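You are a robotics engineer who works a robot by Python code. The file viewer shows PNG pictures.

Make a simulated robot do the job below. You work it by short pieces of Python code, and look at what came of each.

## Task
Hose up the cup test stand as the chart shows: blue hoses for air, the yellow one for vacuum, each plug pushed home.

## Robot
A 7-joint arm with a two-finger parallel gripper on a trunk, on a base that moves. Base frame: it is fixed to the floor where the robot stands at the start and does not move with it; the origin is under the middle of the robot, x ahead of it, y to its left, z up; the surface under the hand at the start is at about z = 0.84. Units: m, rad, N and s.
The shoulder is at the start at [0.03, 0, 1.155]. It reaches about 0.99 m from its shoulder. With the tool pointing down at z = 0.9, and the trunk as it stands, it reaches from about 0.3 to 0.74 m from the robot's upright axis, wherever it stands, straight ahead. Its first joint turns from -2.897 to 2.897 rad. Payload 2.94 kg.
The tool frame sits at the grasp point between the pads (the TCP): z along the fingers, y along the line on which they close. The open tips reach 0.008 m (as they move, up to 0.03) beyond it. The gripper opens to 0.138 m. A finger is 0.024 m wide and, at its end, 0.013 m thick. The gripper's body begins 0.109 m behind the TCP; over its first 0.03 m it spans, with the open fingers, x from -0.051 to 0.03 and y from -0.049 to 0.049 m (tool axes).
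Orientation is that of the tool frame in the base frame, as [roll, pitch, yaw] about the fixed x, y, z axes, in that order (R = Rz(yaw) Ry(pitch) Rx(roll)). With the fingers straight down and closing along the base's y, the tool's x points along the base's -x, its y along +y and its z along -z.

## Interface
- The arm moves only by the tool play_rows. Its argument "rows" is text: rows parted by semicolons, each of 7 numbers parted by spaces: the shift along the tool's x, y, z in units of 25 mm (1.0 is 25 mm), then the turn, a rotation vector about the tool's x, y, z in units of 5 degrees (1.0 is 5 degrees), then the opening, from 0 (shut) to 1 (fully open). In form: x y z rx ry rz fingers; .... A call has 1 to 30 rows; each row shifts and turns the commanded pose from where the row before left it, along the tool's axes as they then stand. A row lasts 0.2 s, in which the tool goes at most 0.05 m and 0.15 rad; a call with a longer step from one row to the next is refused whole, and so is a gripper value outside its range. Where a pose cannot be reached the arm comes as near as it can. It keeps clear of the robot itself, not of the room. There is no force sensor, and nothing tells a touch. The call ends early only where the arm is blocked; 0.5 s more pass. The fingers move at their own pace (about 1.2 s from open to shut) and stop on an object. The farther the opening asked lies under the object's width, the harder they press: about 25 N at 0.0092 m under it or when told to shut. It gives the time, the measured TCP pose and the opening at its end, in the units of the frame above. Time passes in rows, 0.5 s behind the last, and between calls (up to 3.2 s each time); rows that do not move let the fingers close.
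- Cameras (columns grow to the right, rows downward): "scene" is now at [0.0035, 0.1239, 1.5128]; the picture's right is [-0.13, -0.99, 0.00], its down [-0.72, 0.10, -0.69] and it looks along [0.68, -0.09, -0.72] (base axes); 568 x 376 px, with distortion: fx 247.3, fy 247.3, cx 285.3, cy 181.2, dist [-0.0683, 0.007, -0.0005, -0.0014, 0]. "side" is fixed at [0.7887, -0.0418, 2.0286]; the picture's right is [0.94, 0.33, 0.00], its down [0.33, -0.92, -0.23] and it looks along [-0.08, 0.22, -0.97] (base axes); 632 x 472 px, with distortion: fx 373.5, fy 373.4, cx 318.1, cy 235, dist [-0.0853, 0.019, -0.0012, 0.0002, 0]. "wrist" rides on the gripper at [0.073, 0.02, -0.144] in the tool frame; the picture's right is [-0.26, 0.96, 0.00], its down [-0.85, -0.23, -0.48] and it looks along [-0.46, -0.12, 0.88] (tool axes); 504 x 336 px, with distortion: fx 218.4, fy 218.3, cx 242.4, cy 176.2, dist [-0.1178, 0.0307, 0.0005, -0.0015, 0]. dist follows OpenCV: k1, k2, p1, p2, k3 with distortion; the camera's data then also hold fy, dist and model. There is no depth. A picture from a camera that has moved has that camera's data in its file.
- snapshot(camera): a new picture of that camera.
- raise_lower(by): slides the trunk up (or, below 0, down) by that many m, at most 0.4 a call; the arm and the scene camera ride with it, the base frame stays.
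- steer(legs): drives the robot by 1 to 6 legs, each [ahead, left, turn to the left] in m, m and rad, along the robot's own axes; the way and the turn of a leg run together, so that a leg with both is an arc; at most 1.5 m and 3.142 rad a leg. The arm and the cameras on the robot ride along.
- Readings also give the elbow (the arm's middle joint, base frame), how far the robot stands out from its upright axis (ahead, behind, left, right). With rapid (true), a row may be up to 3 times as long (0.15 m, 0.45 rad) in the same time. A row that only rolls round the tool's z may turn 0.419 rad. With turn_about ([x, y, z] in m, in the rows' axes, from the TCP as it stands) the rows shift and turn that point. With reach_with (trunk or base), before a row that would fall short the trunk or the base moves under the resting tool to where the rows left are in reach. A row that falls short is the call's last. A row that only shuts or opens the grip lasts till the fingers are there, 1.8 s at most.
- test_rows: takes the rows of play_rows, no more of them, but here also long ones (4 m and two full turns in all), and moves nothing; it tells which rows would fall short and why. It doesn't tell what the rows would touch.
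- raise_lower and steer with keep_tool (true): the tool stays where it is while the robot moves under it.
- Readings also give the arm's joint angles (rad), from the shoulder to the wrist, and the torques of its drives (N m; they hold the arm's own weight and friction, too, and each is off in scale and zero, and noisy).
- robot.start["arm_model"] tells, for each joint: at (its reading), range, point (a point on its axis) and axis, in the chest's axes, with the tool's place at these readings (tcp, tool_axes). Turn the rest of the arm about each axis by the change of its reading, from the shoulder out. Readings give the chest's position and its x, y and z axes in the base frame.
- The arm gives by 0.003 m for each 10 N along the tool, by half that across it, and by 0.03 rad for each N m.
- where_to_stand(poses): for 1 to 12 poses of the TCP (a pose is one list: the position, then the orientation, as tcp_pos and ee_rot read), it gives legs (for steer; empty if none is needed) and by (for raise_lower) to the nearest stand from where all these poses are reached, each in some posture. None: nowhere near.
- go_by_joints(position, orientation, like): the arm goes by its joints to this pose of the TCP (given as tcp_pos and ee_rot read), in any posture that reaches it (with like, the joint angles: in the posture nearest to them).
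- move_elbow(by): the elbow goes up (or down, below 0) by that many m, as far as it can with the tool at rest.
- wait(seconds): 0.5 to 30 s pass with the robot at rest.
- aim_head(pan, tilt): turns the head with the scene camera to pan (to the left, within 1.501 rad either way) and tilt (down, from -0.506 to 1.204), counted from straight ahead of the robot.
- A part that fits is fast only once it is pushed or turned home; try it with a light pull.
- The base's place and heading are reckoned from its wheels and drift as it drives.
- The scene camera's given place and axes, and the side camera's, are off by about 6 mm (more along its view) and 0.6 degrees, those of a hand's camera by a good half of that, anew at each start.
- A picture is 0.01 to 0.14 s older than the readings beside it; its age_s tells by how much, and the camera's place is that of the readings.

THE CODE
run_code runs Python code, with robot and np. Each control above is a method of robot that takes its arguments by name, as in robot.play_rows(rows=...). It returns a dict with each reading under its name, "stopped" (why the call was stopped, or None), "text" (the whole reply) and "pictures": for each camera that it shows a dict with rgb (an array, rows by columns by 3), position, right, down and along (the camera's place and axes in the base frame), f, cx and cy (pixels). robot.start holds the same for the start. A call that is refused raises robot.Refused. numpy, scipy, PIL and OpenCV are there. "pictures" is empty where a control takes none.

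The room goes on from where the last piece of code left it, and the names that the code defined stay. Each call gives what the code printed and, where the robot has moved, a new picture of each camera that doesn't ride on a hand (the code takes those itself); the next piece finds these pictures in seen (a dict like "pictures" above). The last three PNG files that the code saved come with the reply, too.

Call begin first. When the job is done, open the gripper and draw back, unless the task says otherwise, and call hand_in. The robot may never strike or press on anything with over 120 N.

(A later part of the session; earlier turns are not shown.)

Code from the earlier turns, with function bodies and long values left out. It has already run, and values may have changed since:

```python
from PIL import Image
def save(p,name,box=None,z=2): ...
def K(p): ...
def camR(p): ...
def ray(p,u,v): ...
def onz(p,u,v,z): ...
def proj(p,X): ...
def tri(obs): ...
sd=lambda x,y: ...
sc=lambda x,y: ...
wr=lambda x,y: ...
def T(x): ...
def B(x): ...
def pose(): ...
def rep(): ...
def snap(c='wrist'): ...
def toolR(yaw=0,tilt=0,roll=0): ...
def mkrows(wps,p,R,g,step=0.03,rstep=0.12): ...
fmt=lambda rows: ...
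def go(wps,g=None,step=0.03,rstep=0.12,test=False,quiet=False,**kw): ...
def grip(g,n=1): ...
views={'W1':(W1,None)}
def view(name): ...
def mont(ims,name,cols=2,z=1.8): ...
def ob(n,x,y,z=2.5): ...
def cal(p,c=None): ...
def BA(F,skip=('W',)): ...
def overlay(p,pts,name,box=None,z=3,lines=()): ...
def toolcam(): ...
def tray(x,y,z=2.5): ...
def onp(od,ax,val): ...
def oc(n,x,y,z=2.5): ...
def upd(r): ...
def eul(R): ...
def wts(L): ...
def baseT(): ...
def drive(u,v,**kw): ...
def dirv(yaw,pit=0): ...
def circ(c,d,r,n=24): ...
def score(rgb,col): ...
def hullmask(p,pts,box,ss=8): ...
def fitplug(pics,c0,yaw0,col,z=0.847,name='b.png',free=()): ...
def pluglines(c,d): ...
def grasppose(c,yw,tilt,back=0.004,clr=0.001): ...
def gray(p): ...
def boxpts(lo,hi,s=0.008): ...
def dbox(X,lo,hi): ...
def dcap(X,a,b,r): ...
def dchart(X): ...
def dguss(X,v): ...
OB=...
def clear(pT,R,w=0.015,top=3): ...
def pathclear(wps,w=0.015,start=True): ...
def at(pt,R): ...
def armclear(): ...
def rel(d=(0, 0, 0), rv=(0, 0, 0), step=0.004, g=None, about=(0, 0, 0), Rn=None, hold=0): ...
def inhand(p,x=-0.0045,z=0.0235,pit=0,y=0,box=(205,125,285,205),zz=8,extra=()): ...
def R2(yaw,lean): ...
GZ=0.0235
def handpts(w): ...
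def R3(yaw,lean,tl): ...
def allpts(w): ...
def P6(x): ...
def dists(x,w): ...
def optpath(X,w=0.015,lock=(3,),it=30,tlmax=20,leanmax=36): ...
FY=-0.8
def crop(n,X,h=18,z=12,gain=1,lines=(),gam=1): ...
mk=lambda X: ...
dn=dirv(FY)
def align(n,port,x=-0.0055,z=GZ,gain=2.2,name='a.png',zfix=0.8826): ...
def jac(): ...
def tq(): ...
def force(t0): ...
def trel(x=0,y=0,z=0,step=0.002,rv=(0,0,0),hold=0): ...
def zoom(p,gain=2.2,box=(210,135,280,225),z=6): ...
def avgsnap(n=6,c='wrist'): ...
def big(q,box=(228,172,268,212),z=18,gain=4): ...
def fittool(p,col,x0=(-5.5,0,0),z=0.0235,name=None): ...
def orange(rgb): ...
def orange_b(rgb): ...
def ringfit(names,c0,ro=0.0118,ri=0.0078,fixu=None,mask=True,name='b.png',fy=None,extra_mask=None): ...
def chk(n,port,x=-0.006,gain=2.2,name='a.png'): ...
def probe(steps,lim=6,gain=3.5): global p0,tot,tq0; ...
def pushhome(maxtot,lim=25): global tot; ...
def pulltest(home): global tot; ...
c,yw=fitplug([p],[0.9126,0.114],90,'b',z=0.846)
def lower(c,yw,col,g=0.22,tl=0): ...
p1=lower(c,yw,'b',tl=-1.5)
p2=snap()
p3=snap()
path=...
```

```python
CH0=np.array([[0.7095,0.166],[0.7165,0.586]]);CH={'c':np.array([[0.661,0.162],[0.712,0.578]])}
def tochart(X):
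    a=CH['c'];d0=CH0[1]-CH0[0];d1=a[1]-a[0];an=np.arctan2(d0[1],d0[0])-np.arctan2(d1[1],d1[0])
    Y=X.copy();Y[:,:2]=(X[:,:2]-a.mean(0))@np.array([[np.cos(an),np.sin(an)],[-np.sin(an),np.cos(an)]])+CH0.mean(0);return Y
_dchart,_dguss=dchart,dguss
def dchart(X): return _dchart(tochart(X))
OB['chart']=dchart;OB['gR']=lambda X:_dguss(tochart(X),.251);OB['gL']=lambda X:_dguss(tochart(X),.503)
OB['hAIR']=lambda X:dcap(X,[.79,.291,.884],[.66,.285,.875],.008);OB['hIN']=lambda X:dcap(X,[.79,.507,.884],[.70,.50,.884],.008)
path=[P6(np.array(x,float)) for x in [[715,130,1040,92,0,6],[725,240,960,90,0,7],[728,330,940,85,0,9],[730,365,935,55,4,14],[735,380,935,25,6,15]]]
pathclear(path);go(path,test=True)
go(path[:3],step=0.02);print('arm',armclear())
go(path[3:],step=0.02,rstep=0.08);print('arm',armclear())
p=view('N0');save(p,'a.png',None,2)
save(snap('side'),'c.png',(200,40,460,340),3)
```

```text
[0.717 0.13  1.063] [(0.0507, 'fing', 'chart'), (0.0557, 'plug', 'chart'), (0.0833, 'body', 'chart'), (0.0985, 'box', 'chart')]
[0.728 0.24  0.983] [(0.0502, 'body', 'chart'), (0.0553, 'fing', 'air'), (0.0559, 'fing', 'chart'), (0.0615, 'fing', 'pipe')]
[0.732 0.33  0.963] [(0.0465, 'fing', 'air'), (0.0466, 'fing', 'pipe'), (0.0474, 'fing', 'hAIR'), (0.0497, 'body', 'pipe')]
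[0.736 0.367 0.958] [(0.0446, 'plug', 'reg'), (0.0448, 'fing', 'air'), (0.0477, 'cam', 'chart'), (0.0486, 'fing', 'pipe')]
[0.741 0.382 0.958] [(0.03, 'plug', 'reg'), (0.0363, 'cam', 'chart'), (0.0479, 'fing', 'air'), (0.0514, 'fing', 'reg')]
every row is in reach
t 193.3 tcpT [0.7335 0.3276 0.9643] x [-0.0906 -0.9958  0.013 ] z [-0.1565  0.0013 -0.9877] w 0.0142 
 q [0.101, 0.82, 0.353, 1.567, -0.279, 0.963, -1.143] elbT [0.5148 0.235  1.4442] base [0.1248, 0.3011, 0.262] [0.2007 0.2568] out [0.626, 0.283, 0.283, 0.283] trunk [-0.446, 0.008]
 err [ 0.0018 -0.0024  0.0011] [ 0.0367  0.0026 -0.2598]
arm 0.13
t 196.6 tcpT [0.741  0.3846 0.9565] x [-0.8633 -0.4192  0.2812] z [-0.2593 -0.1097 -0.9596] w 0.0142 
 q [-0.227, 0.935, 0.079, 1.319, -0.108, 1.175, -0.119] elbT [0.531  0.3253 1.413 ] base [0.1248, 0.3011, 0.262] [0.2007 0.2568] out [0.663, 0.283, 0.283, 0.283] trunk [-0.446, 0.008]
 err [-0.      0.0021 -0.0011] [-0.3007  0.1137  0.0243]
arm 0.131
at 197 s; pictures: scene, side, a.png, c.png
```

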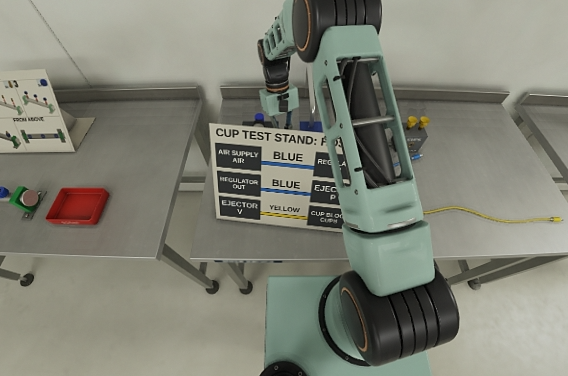

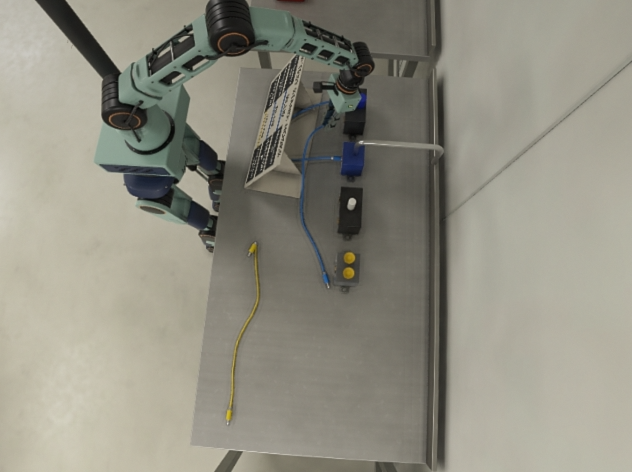

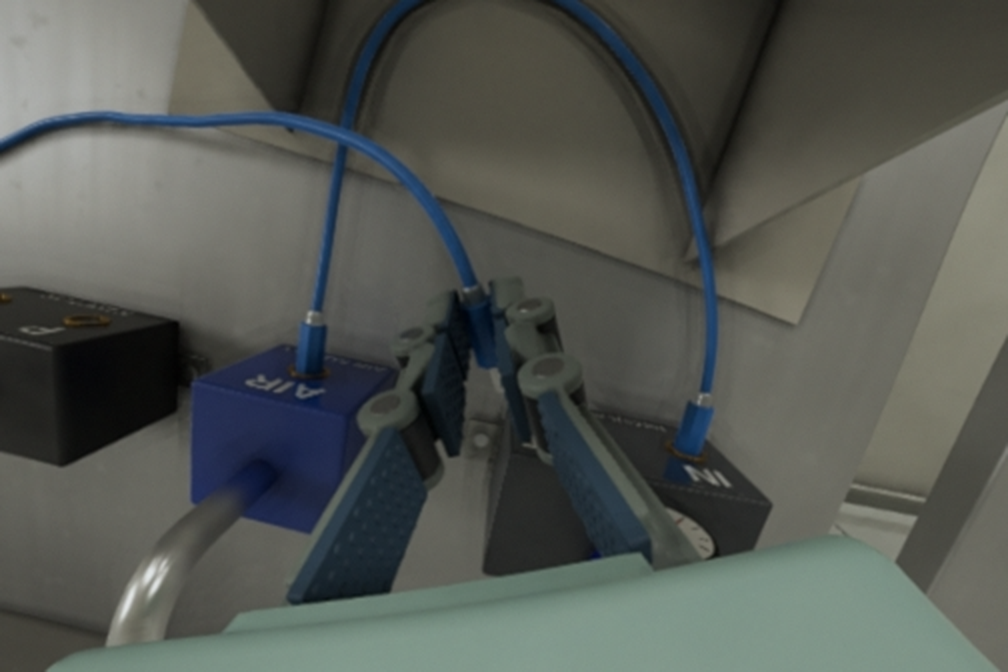

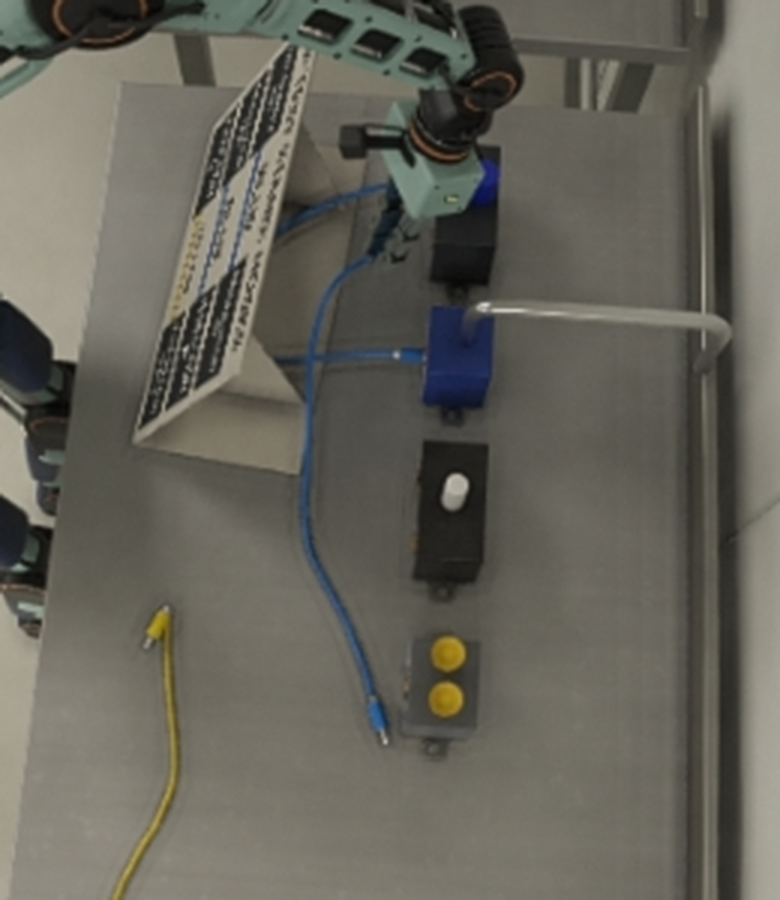

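```python
path=[P6(np.array(x,float)) for x in [[738,365,915,0,15,8],[742,362,890,0,28,2]]]
pathclear(path+[at([.750,.433,.885],toolR(FY,0,28))])
go(path[:1],step=0.012,rstep=0.07);view('N1')
go(path[1:],step=0.01,rstep=0.06);print('arm',armclear());view('N2')
OUT=ringfit(['N1','N2','I2','L1','I3'],[.793,.433,.884],name='b.png')
for n in ('N1','N2'): ringfit([n],OUT,fixu=OUT[0],name=None)
save(views['N2'][0],'a.png',None,2)
```

```text
[0.741 0.371 0.937] [(0.0073, 'cam', 'chart'), (0.0294, 'plug', 'reg'), (0.0374, 'plug', 'air'), (0.0401, 'fing', 'reg')]
[0.743 0.373 0.911] [(0.0073, 'cam', 'chart'), (0.0194, 'box', 'gauge'), (0.0213, 'body', 'gauge'), (0.0327, 'plug', 'air')]
[0.75  0.444 0.906] [(0.0095, 'plug', 'reg'), (0.0158, 'box', 'gauge'), (0.0171, 'cam', 'chart'), (0.0185, 'body', 'gauge')]
t 198.6 tcpT [0.7421 0.37   0.938 ] x [-0.991  -0.0001  0.1336] z [-0.1292 -0.2538 -0.9586] w 0.0142 
 q [-0.407, 0.908, -0.113, 1.447, -0.136, 1.0, 0.386] elbT [0.5116 0.3712 1.42  ] base [0.1248, 0.3011, 0.262] [0.2007 0.2568] out [0.626, 0.283, 0.283, 0.283] trunk [-0.446, 0.008]
 err [ 0.0009 -0.001   0.0005] [ 0.2955 -0.3224 -0.0369]
t 200.0 tcpT [0.742  0.374  0.9116] x [-0.9993 -0.0071  0.036 ] z [-0.0284 -0.4705 -0.882 ] w 0.0142 
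 q [-0.609, 1.011, -0.243, 1.435, -0.269, 0.974, 0.611] elbT [0.4989 0.432  1.3908] base [0.1248, 0.3011, 0.262] [0.2007 0.2568] out [0.6, 0.283, 0.311, 0.283] trunk [-0.446, 0.008]
 err [-0.0007  0.001   0.0009] [-0.0518  0.0625  0.4067]
arm 0.041
['N1', 'N2', 'I2', 'L1', 'I3'] ring [0.7908 0.4356 0.8859] cost 0.79
['N1'] ring [0.7908 0.4357 0.8849] cost 0.09
['N2'] ring [0.7908 0.4352 0.8869] cost 0.06
at 200 s; pictures: scene, side, b.png, a.png
```

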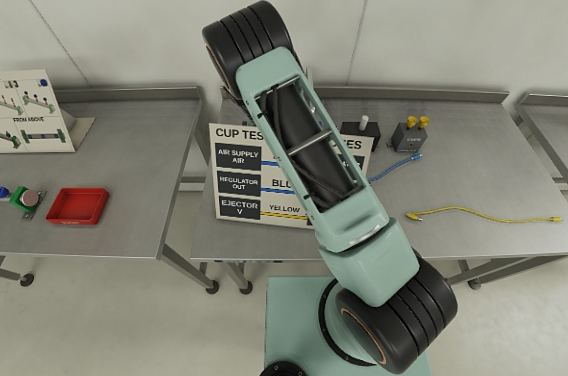

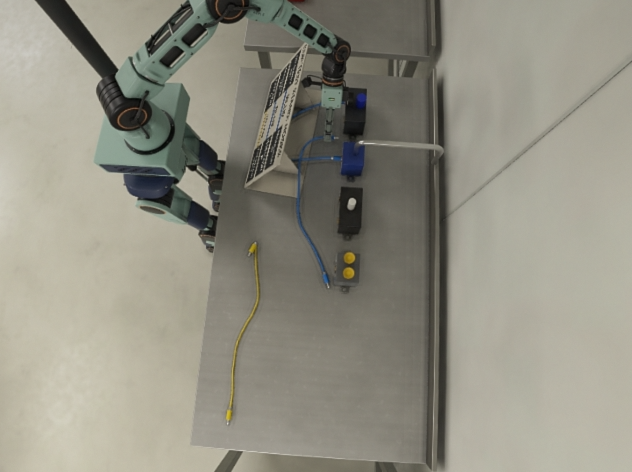

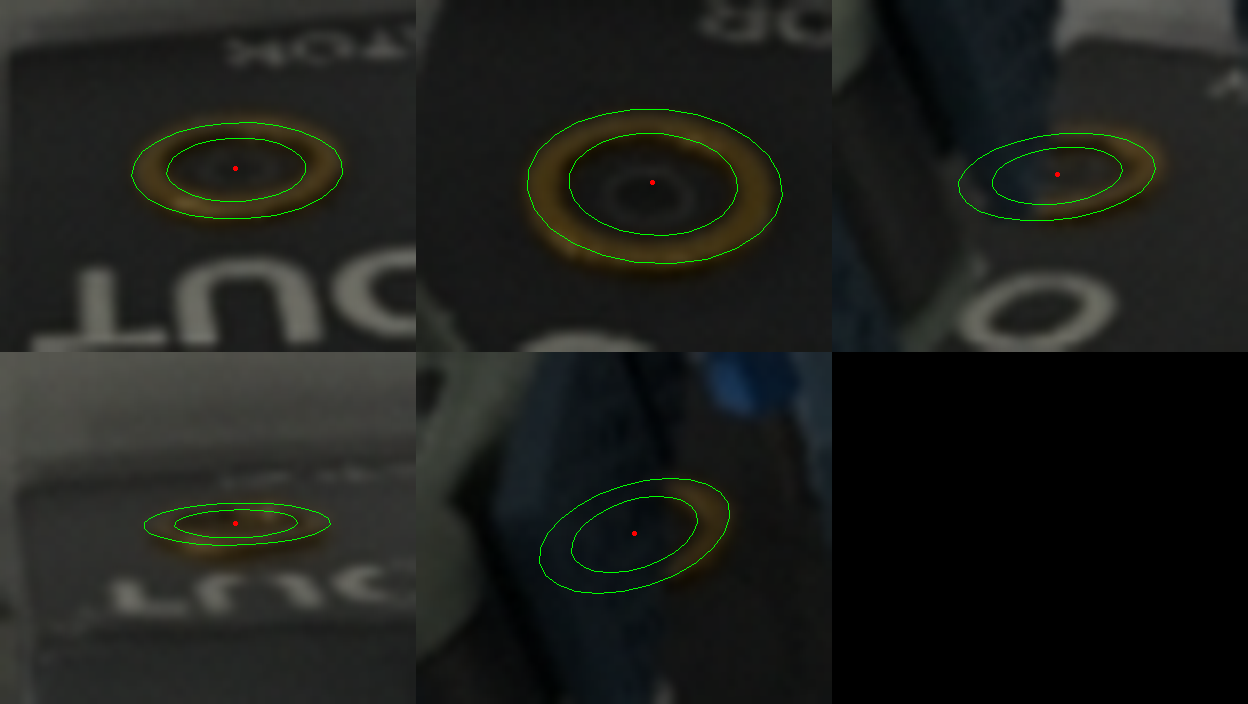

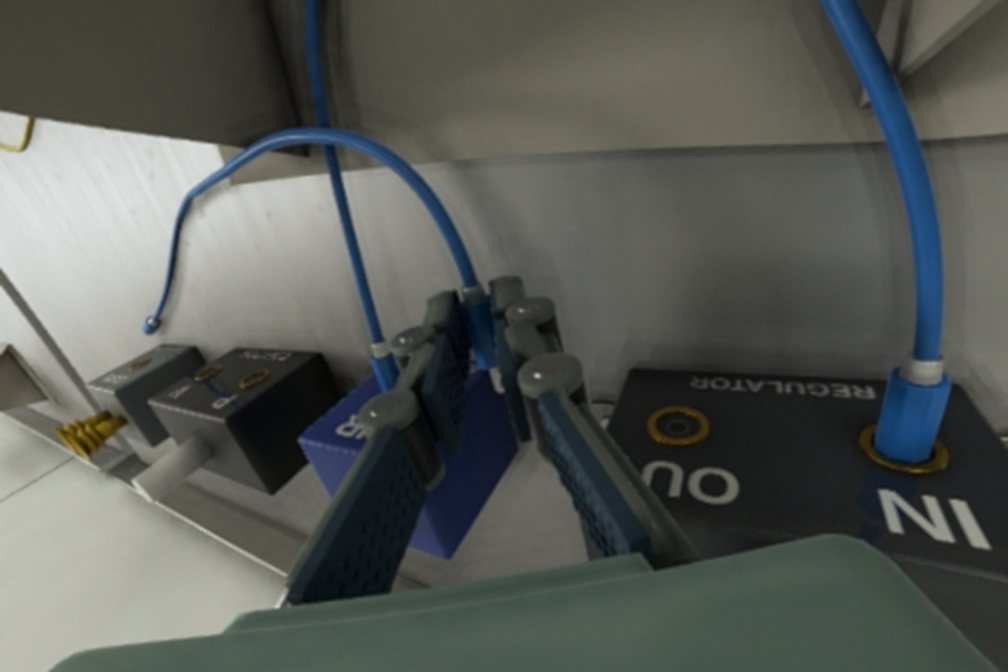

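```python
OUT=np.array([0.792,0.4345,0.8843]);Rin=toolR(FY,0,28)
pre=(OUT-dn*(0.036+0.006)-T(Rin@[0,0.0006,0.0252]),Rin);pathclear([pre])
go(pre,step=0.008,rstep=0.05);print('arm',armclear())
views['N3']=(avgsnap(3),pose());a,b=chk('N3',OUT)
```

```text
[0.75  0.446 0.907] [(0.0094, 'plug', 'reg'), (0.0157, 'cam', 'chart'), (0.0168, 'box', 'gauge'), (0.0194, 'body', 'gauge')]
t 202.4 tcpT [0.7502 0.4461 0.9051] x [-0.9998  0.0179  0.    ] z [-0.0085 -0.4764 -0.8792] w 0.0142 
 q [-0.688, 1.107, -0.227, 1.236, -0.236, 1.096, 0.703] elbT [0.496  0.4628 1.3575] base [0.1248, 0.3011, 0.262] [0.2007 0.2568] out [0.601, 0.283, 0.385, 0.283] trunk [-0.446, 0.008]
 err [ 0.     -0.0002 -0.0017] [-0.4526  0.0072 -0.2275]
arm 0.031
['N3'] ring [0.792  0.436  0.8846] cost 0.06
 ring in tool (u fixed) [-41.489    1.6028  23.2819]  (z fixed) [-41.7799   1.5561  23.7024] pix [253.6368 199.1556]
at 202 s; pictures: scene, side, a.png
```

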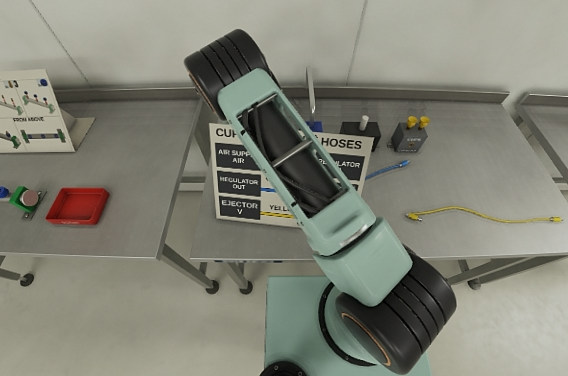

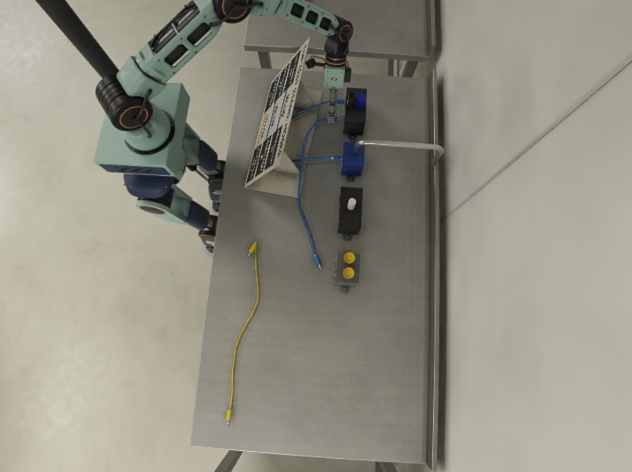

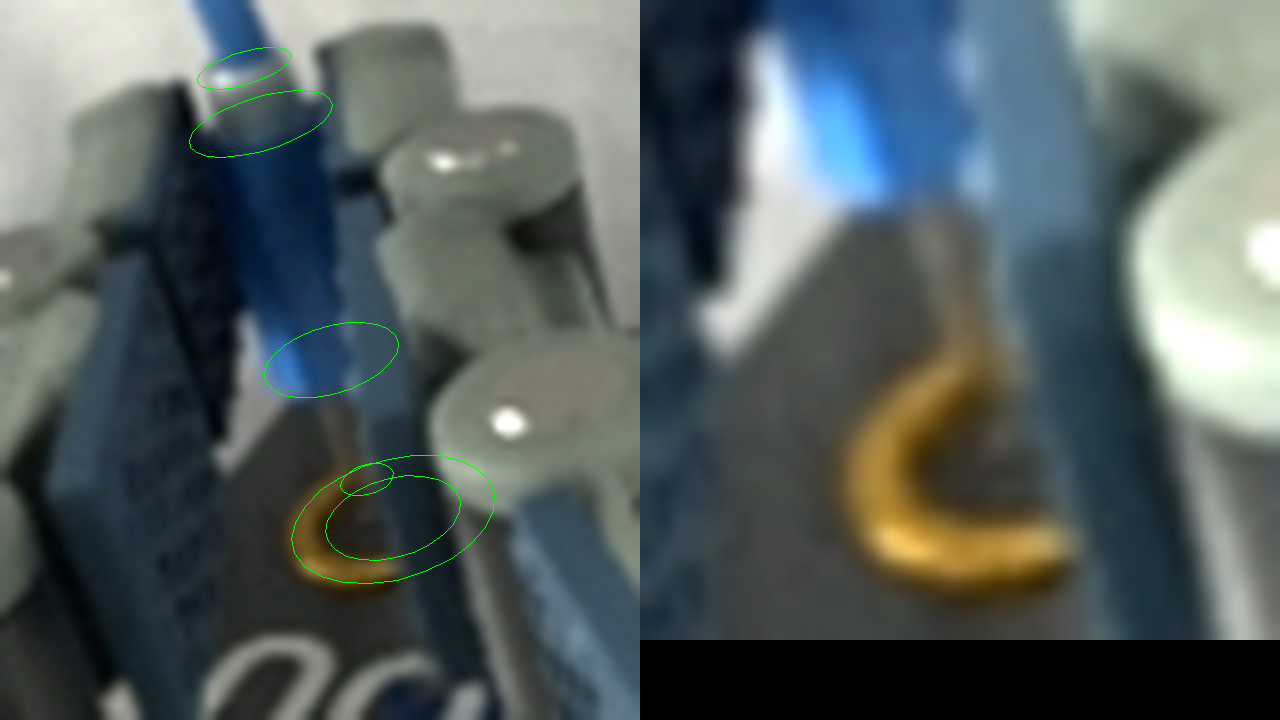

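```python
trel(y=1.1,z=-1.4)
probe([4,3,2,2,2],lim=7)
```

```text
4 [ 5.9688 -0.9289 -1.2   ] [-0.4  0.   0.9]
7 [7.6492 0.2655 0.2   ] [-0.7 -0.1  1. ]
9 [ 8.1901 -0.4034 -0.2   ] [-3.2  0.2 -0.4]
11 [ 9.6784 -1.0237 -1.1   ] [-2.6 -0.1 -1.1]
13 [11.9426 -0.7176 -0.3   ] [-4.3  0.4 -2.2]
at 206 s; pictures: scene, side, a.png
```

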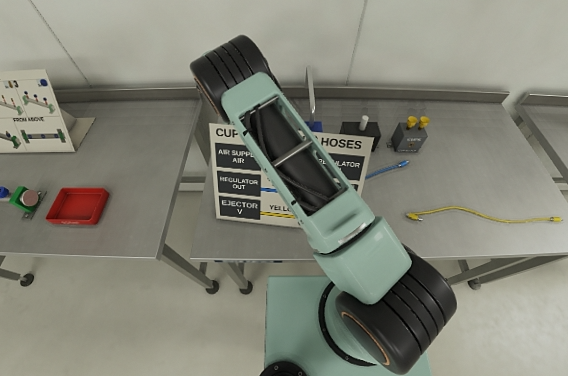

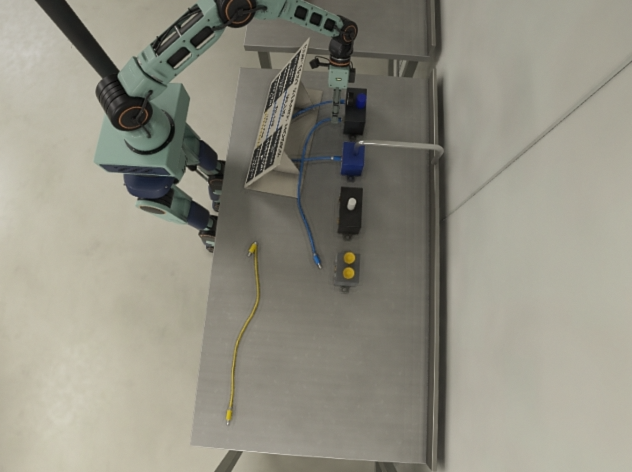

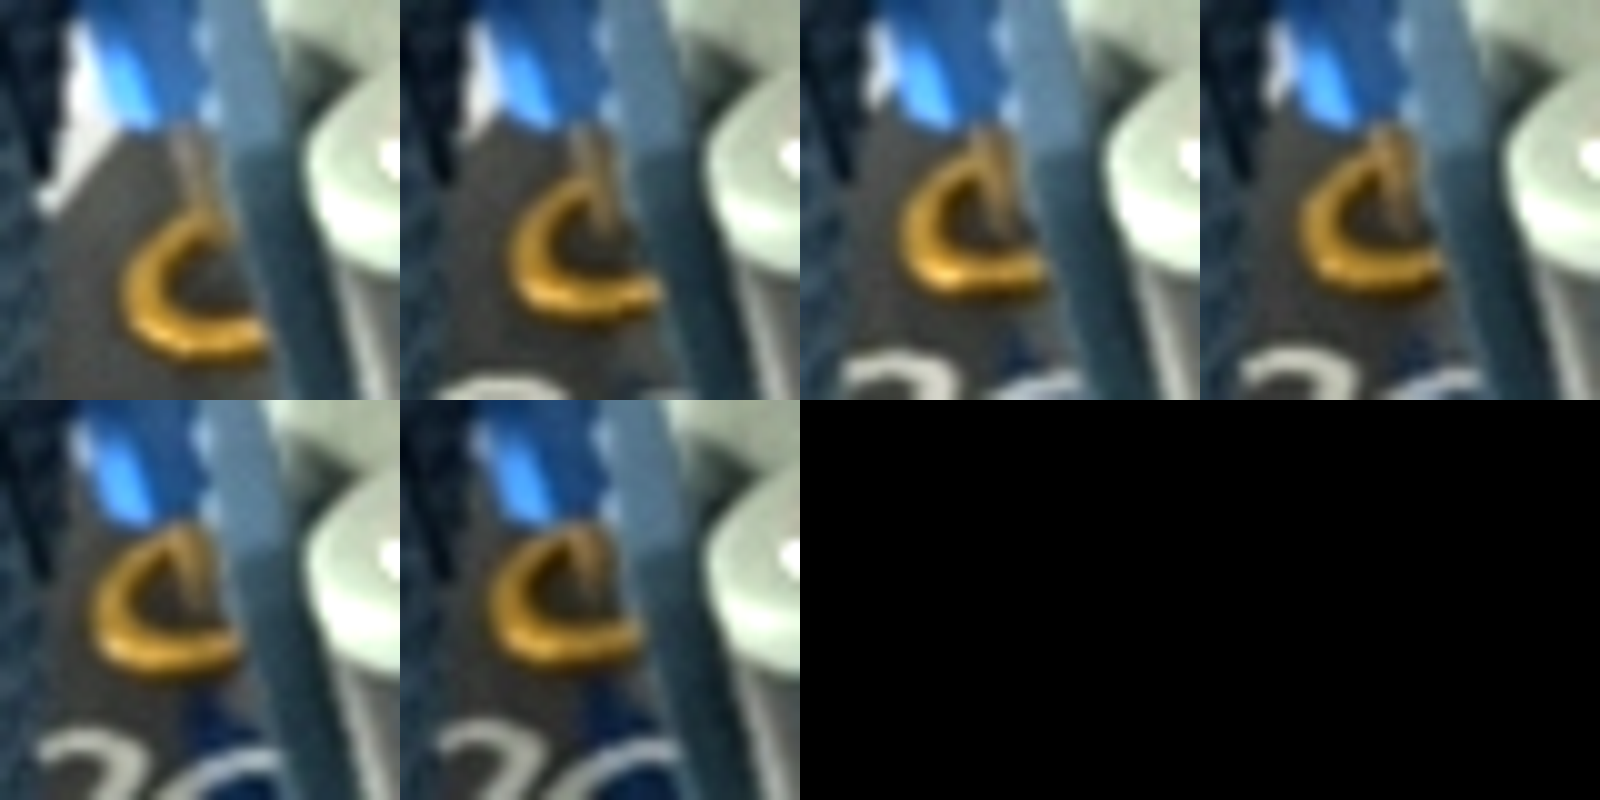

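```python
trel(z=0.6)
pushhome(38,lim=23)
```

```text
15.5 [14.7371 -1.4926 -1.9   ] [-4.6 -1.  -1.3]
18.0 [16.0749 -0.4108 -0.4   ] [-5.6 -1.1 -1.3]
20.5 [17.5098 -1.2238  0.3   ] [-9.6 -0.1 -0.1]
23.0 [18.7034 -1.0359 -1.    ] [-12.4   0.    0.6]
25.5 [18.8046  0.0775 -1.1   ] [-15.8   0.8   0.8]
28.0 [22.2899 -1.2004 -1.2   ] [-12.9   0.3  -0.1]
30.5 [22.3863 -1.2271 -1.1   ] [-19.    1.7   1.4]
33.0 [22.5093 -1.1575 -1.1   ] [-23.6   2.6   2.2]
at 210 s; pictures: scene, side, a.png
```

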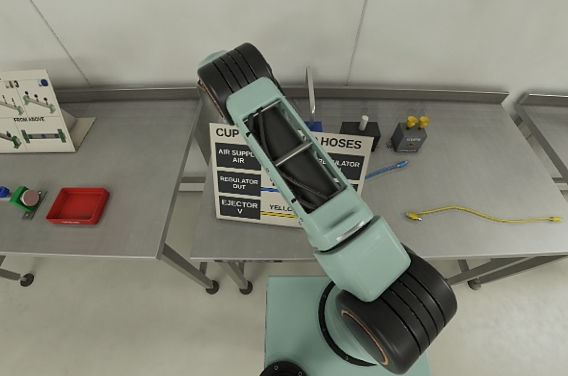

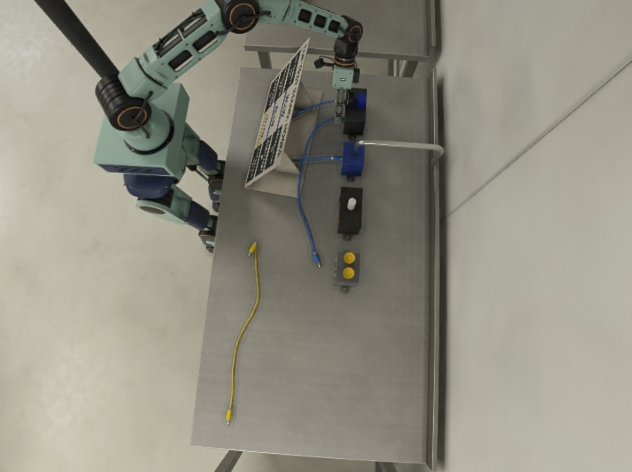

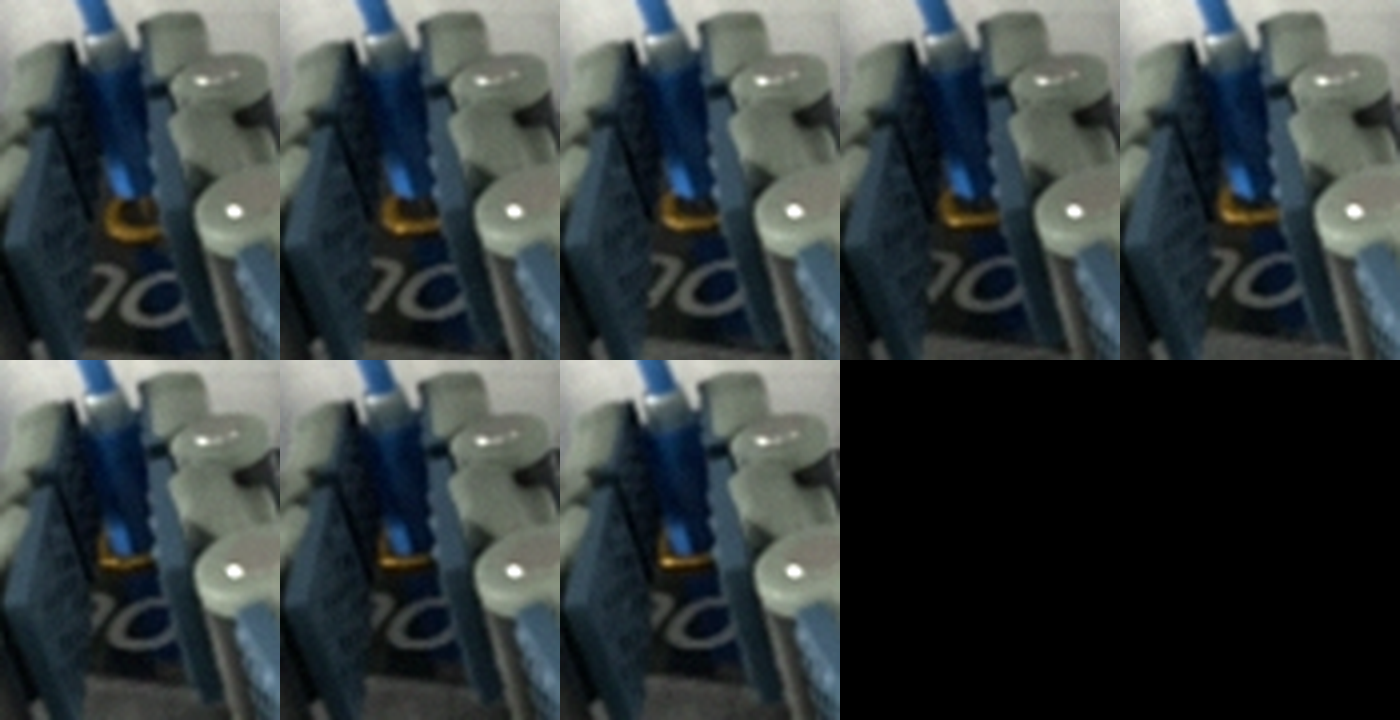

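```python
homeOUT,a=pulltest(22.3)
grip(0.22);p=avgsnap(3);mont([zoom(a,z=8),zoom(p,z=8)],'a.png',2,1)
out=[at(homeOUT+[-0.003,0.0105,0.0195],R3(0,28,0)),P6(np.array([762,445,925,0,26,10.])),P6(np.array([756,425,975,0,12,18.])),P6(np.array([758,400,1040,0,0,17.])),P6(np.array([765,360,1150,0,0,8.]))]
pathclear(out,0.03);go(out,test=True)
```

```text
rest [22.1401 -1.3664 -1.5   ] [-1.6 -2.  -2.2]
pull [21.8672 -1.602  -1.7   ] [ 7.4 -3.4 -5.1]
rest [22.017 -1.436 -1.6  ] [-0.2  0.1 -1.7]
grip point [0.7718 0.4344 0.8837]
width 0.0307
[0.769 0.456 0.924] [(0.0061, 'fing', 'reg'), (0.0082, 'fing', 'gauge'), (0.0173, 'fing', 'hIN'), (0.0209, 'body', 'gauge')]
[0.766 0.455 0.946] [(0.0098, 'fing', 'gauge'), (0.0105, 'fing', 'reg'), (0.0203, 'fing', 'hIN'), (0.0217, 'cam', 'chart')]
[0.763 0.43  0.997] [(0.0098, 'fing', 'gauge'), (0.0172, 'fing', 'reg'), (0.0225, 'cam', 'chart'), (0.0356, 'fing', 'hIN')]
[0.765 0.4   1.062] [(0.0242, 'fing', 'gauge'), (0.0458, 'fing', 'reg'), (0.0699, 'cam', 'chart'), (0.0844, 'fing', 'air')]
[0.768 0.36  1.173] [(0.067, 'fing', 'gauge'), (0.0908, 'fing', 'pipe'), (0.0932, 'fing', 'chart'), (0.1077, 'fing', 'reg')]
every row is in reach
at 213 s; pictures: scene, side, a.png
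```

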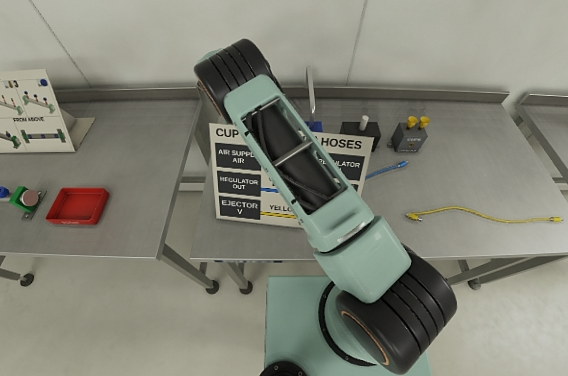

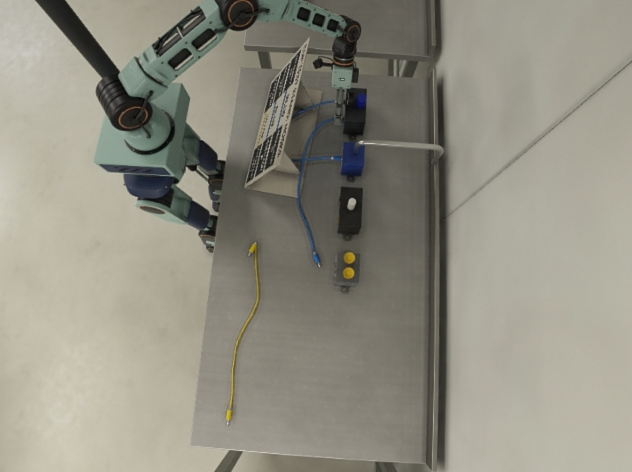

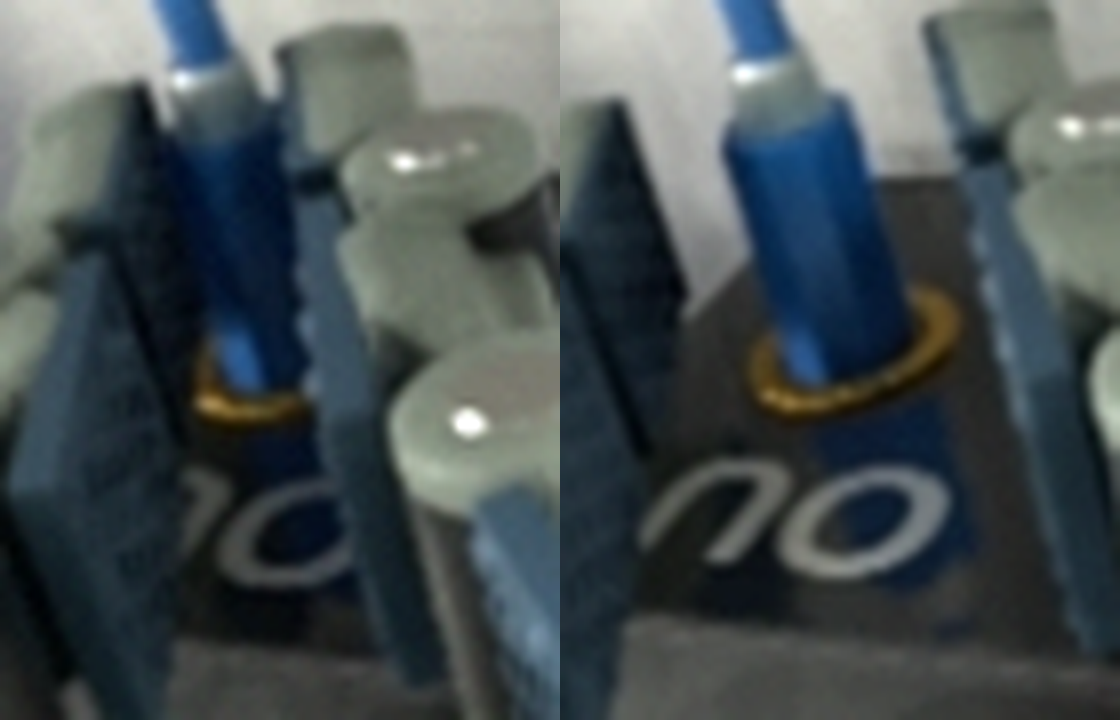

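```python
go(out[:1],step=0.008,quiet=True)
go(out[1:3],step=0.012,rstep=0.06,quiet=True);print('arm',armclear())
go(out[3:],step=0.025,rstep=0.08,quiet=True);p=view('O0');save(p,'c.png',None,2)
Sn=snap('side');a=T(onz(Sn,315.5,255,0.847));b=T(onz(Sn,319.5,267,0.847));print(a,b)
path=[([0.76,0.15,1.19],toolR(-30,0)),([0.73,-0.04,1.15],toolR(-72,0)),([0.727,-0.035,0.925],toolR(-72,0))]
pathclear(path,0.03);go(path,test=True)
go(path,g=0.22);print('arm',armclear())
p=view('O1');save(p,'a.png',None,2)
c,yw=fitplug([p],(0.6*a+0.4*b)[:2]+[0,0.005],-72,'b',z=0.846)
```

```text
arm 0.152
[ 0.7256 -0.0402  0.847 ] [ 0.7411 -0.078   0.847 ]
[0.76 0.15 1.19] [(0.1084, 'fing', 'chart'), (0.1351, 'fing', 'pipe'), (0.1814, 'fing', 'gauge'), (0.195, 'fing', 'gR')]
[ 0.73 -0.04  1.15] [(0.1231, 'fing', 'chart'), (0.1507, 'fing', 'cups'), (0.1767, 'fing', 'sil'), (0.1869, 'fing', 'pipe')]
[ 0.727 -0.035  0.925] [(0.0271, 'fing', 'cupb'), (0.033, 'fing', 'cups'), (0.056, 'fing', 'table'), (0.0576, 'body', 'cups')]
every row is in reach
t 223.6 tcpT [ 0.726  -0.0359  0.925 ] x [-0.3114  0.9503 -0.005 ] z [-0.0019 -0.0059 -1.    ] w 0.0307 
 q [0.332, 0.923, -0.29, 1.456, 0.312, 0.806, 0.518] elbT [0.5146 0.1453 1.4181] base [0.1248, 0.3011, 0.262] [0.2007 0.2568] out [0.583, 0.283, 0.283, 0.34] trunk [-0.446, 0.008]
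 err [-0.001  -0.0009  0.    ] [-0.3362  0.1068  0.1438]
arm 0.164
plug [ 0.7279 -0.0422  0.846 ] yaw -64.1 pitch 0.0 cost 67.0
at 224 s; pictures: scene, side, c.png, a.png, b.png
```

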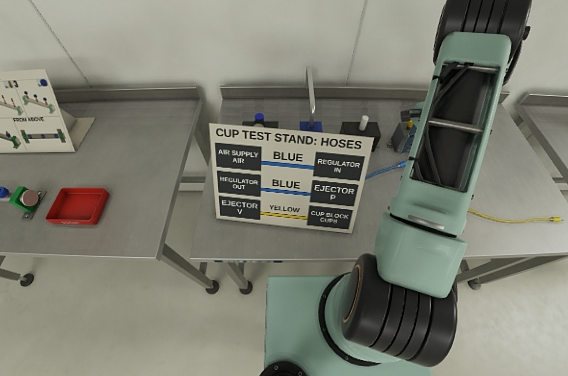

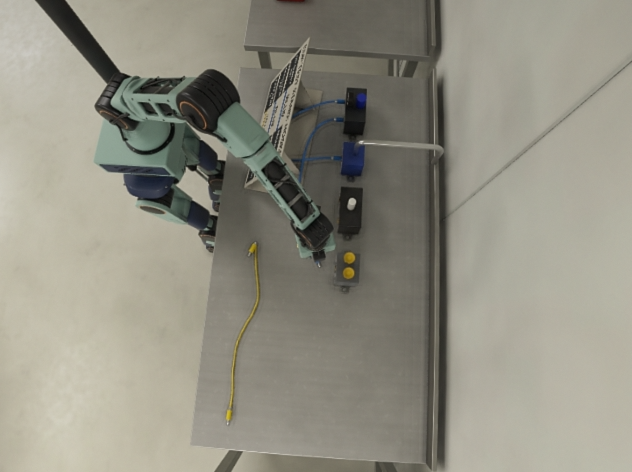

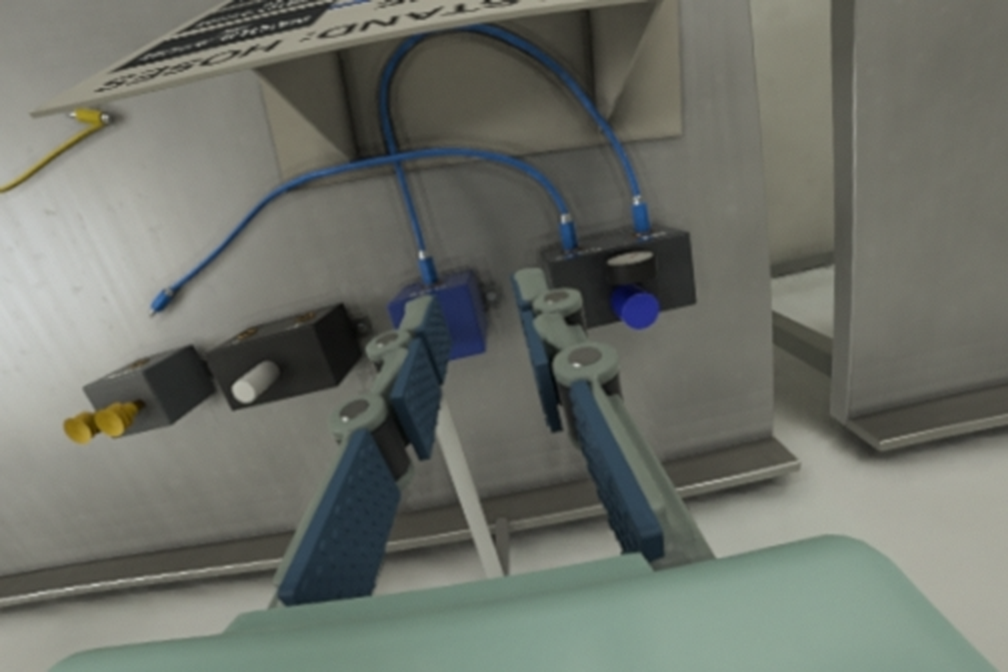

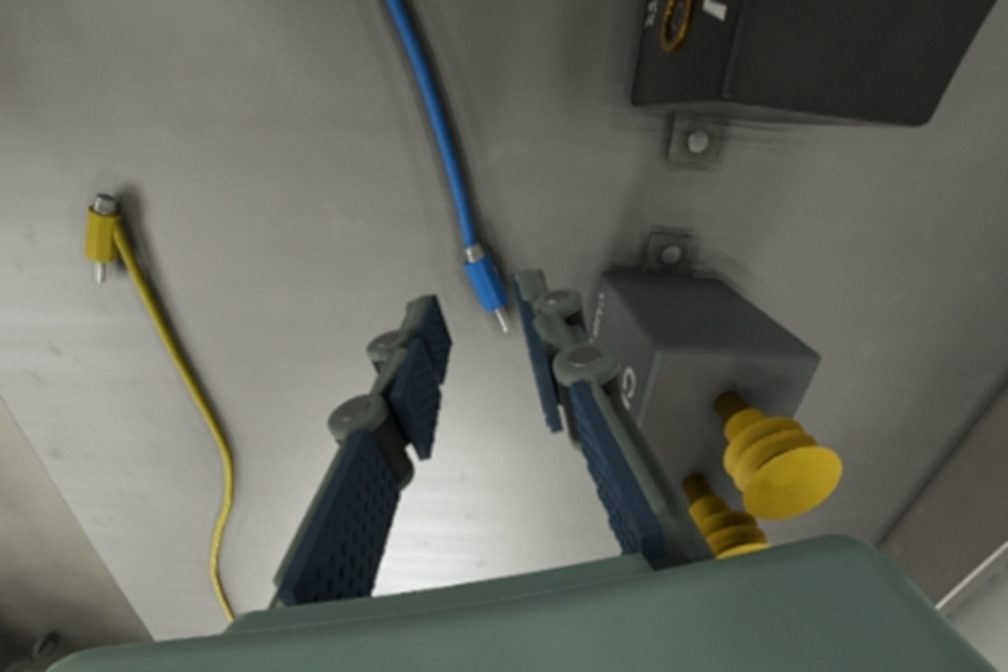

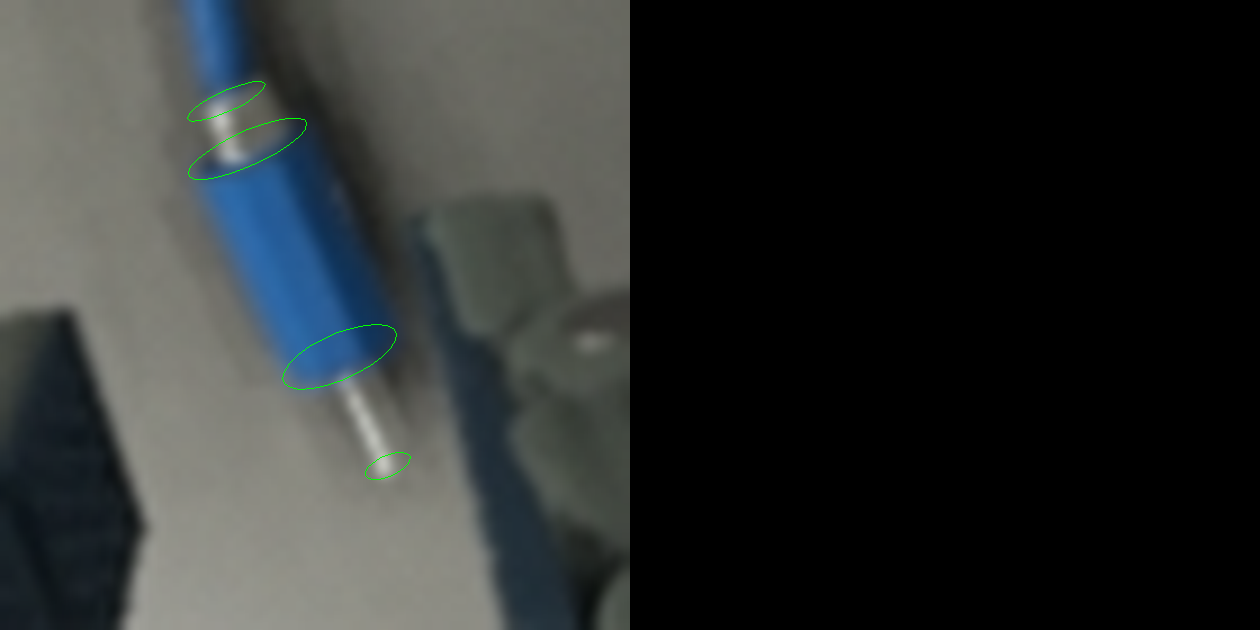

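```python
p1=lower(c,yw,'b')
grip(0);upd(robot.wait(seconds=0.5));print(pose()[0][2]);p2=snap()
rel([-0.003,0.005,0.04],step=0.01);p3=snap();rep()
mont([inhand(p1,x=-0.0055,zz=6),inhand(p2,x=-0.0055,zz=6),inhand(p3,x=-0.0055,zz=6)],'a.png',3,1)
```

```text
in tool: x -6.2 y 0.4 yaw 0.1
t 225.7 tcpT [ 0.7258 -0.036   0.8692] x [-0.4302  0.9027  0.004 ] z [-0.0023  0.0034 -1.    ] w 0.0307 
 q [0.372, 1.028, -0.23, 1.424, 0.302, 0.728, 0.396] elbT [0.5298 0.1288 1.3844] base [0.1248, 0.3011, 0.262] [0.2007 0.2568] out [0.585, 0.283, 0.283, 0.34] trunk [-0.446, 0.008]
in tool: x -5.6 y -0.6 yaw -0.2
width 0.0138
0.8691
t 228.5 tcpT [ 0.7231 -0.0308  0.9103] x [-0.4365  0.8997  0.002 ] z [-0.0023  0.0011 -1.    ] w 0.0138 
 q [0.356, 0.937, -0.244, 1.473, 0.286, 0.77, 0.398] elbT [0.5162 0.1366 1.4095] base [0.1248, 0.3011, 0.262] [0.2007 0.2568] out [0.582, 0.283, 0.283, 0.335] trunk [-0.446, 0.008]
at 228 s; pictures: scene, side, a.png
```

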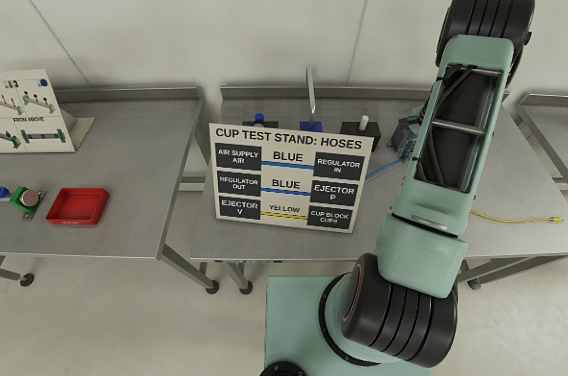

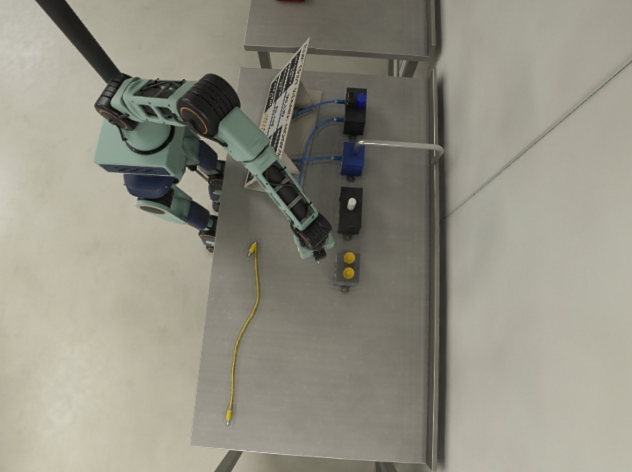

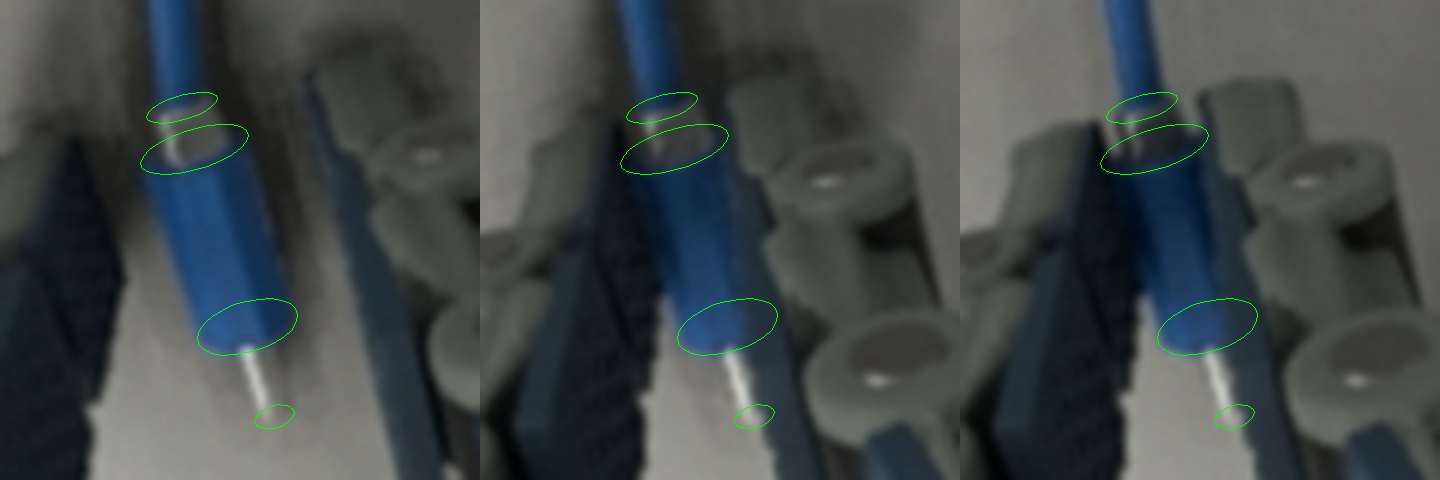

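```python
def sidecrop(z=3): 
    p=snap('side');return np.array(Image.fromarray(p['rgb'][80:280,230:370]).resize((140*z,200*z),Image.LANCZOS))
ims=[sidecrop()]
path=[P6(np.array(x,float)) for x in [[735,20,888,-40,-5,0],[742,60,887,-20,-10,0],[746,90,886,-5,-10,0]]]
pathclear(path+[at([.750,.147,.884],toolR(FY,0,-10))])
for i,w_ in enumerate(path):
    go(w_,step=0.008,rstep=0.08,quiet=True);ims.append(sidecrop());view('Q%d'%i)
rep();mont(ims,'a.png',4,1);save(views['Q2'][0],'b.png',None,2)
```

```text
[0.735 0.018 0.911] [(0.03, 'fing', 'ej'), (0.0324, 'fing', 'cupb'), (0.0378, 'plug', 'cupb'), (0.0392, 'plug', 'table')]
[0.742 0.056 0.91 ] [(0.0163, 'plug', 'ej'), (0.0271, 'fing', 'ej'), (0.0375, 'fing', 'table'), (0.0385, 'plug', 'table')]
[0.746 0.086 0.909] [(0.0113, 'plug', 'ej'), (0.0272, 'fing', 'ej'), (0.0369, 'fing', 'table'), (0.0383, 'plug', 'table')]
[0.75  0.143 0.907] [(0.0074, 'plug', 'ej'), (0.0277, 'fing', 'ej'), (0.0344, 'plug', 'sil'), (0.035, 'fing', 'table')]
t 233.1 tcpT [0.7456 0.0847 0.9104] x [-0.9959  0.0888  0.016 ] z [-0.001   0.1666 -0.986 ] w 0.0138 
 q [0.454, 0.908, 0.098, 1.525, 0.113, 0.782, -0.393] elbT [0.5008 0.1204 1.4195] base [0.1248, 0.3011, 0.262] [0.2007 0.2568] out [0.6, 0.283, 0.283, 0.283] trunk [-0.446, 0.008]
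at 233 s; pictures: scene, side, a.png, b.png
```

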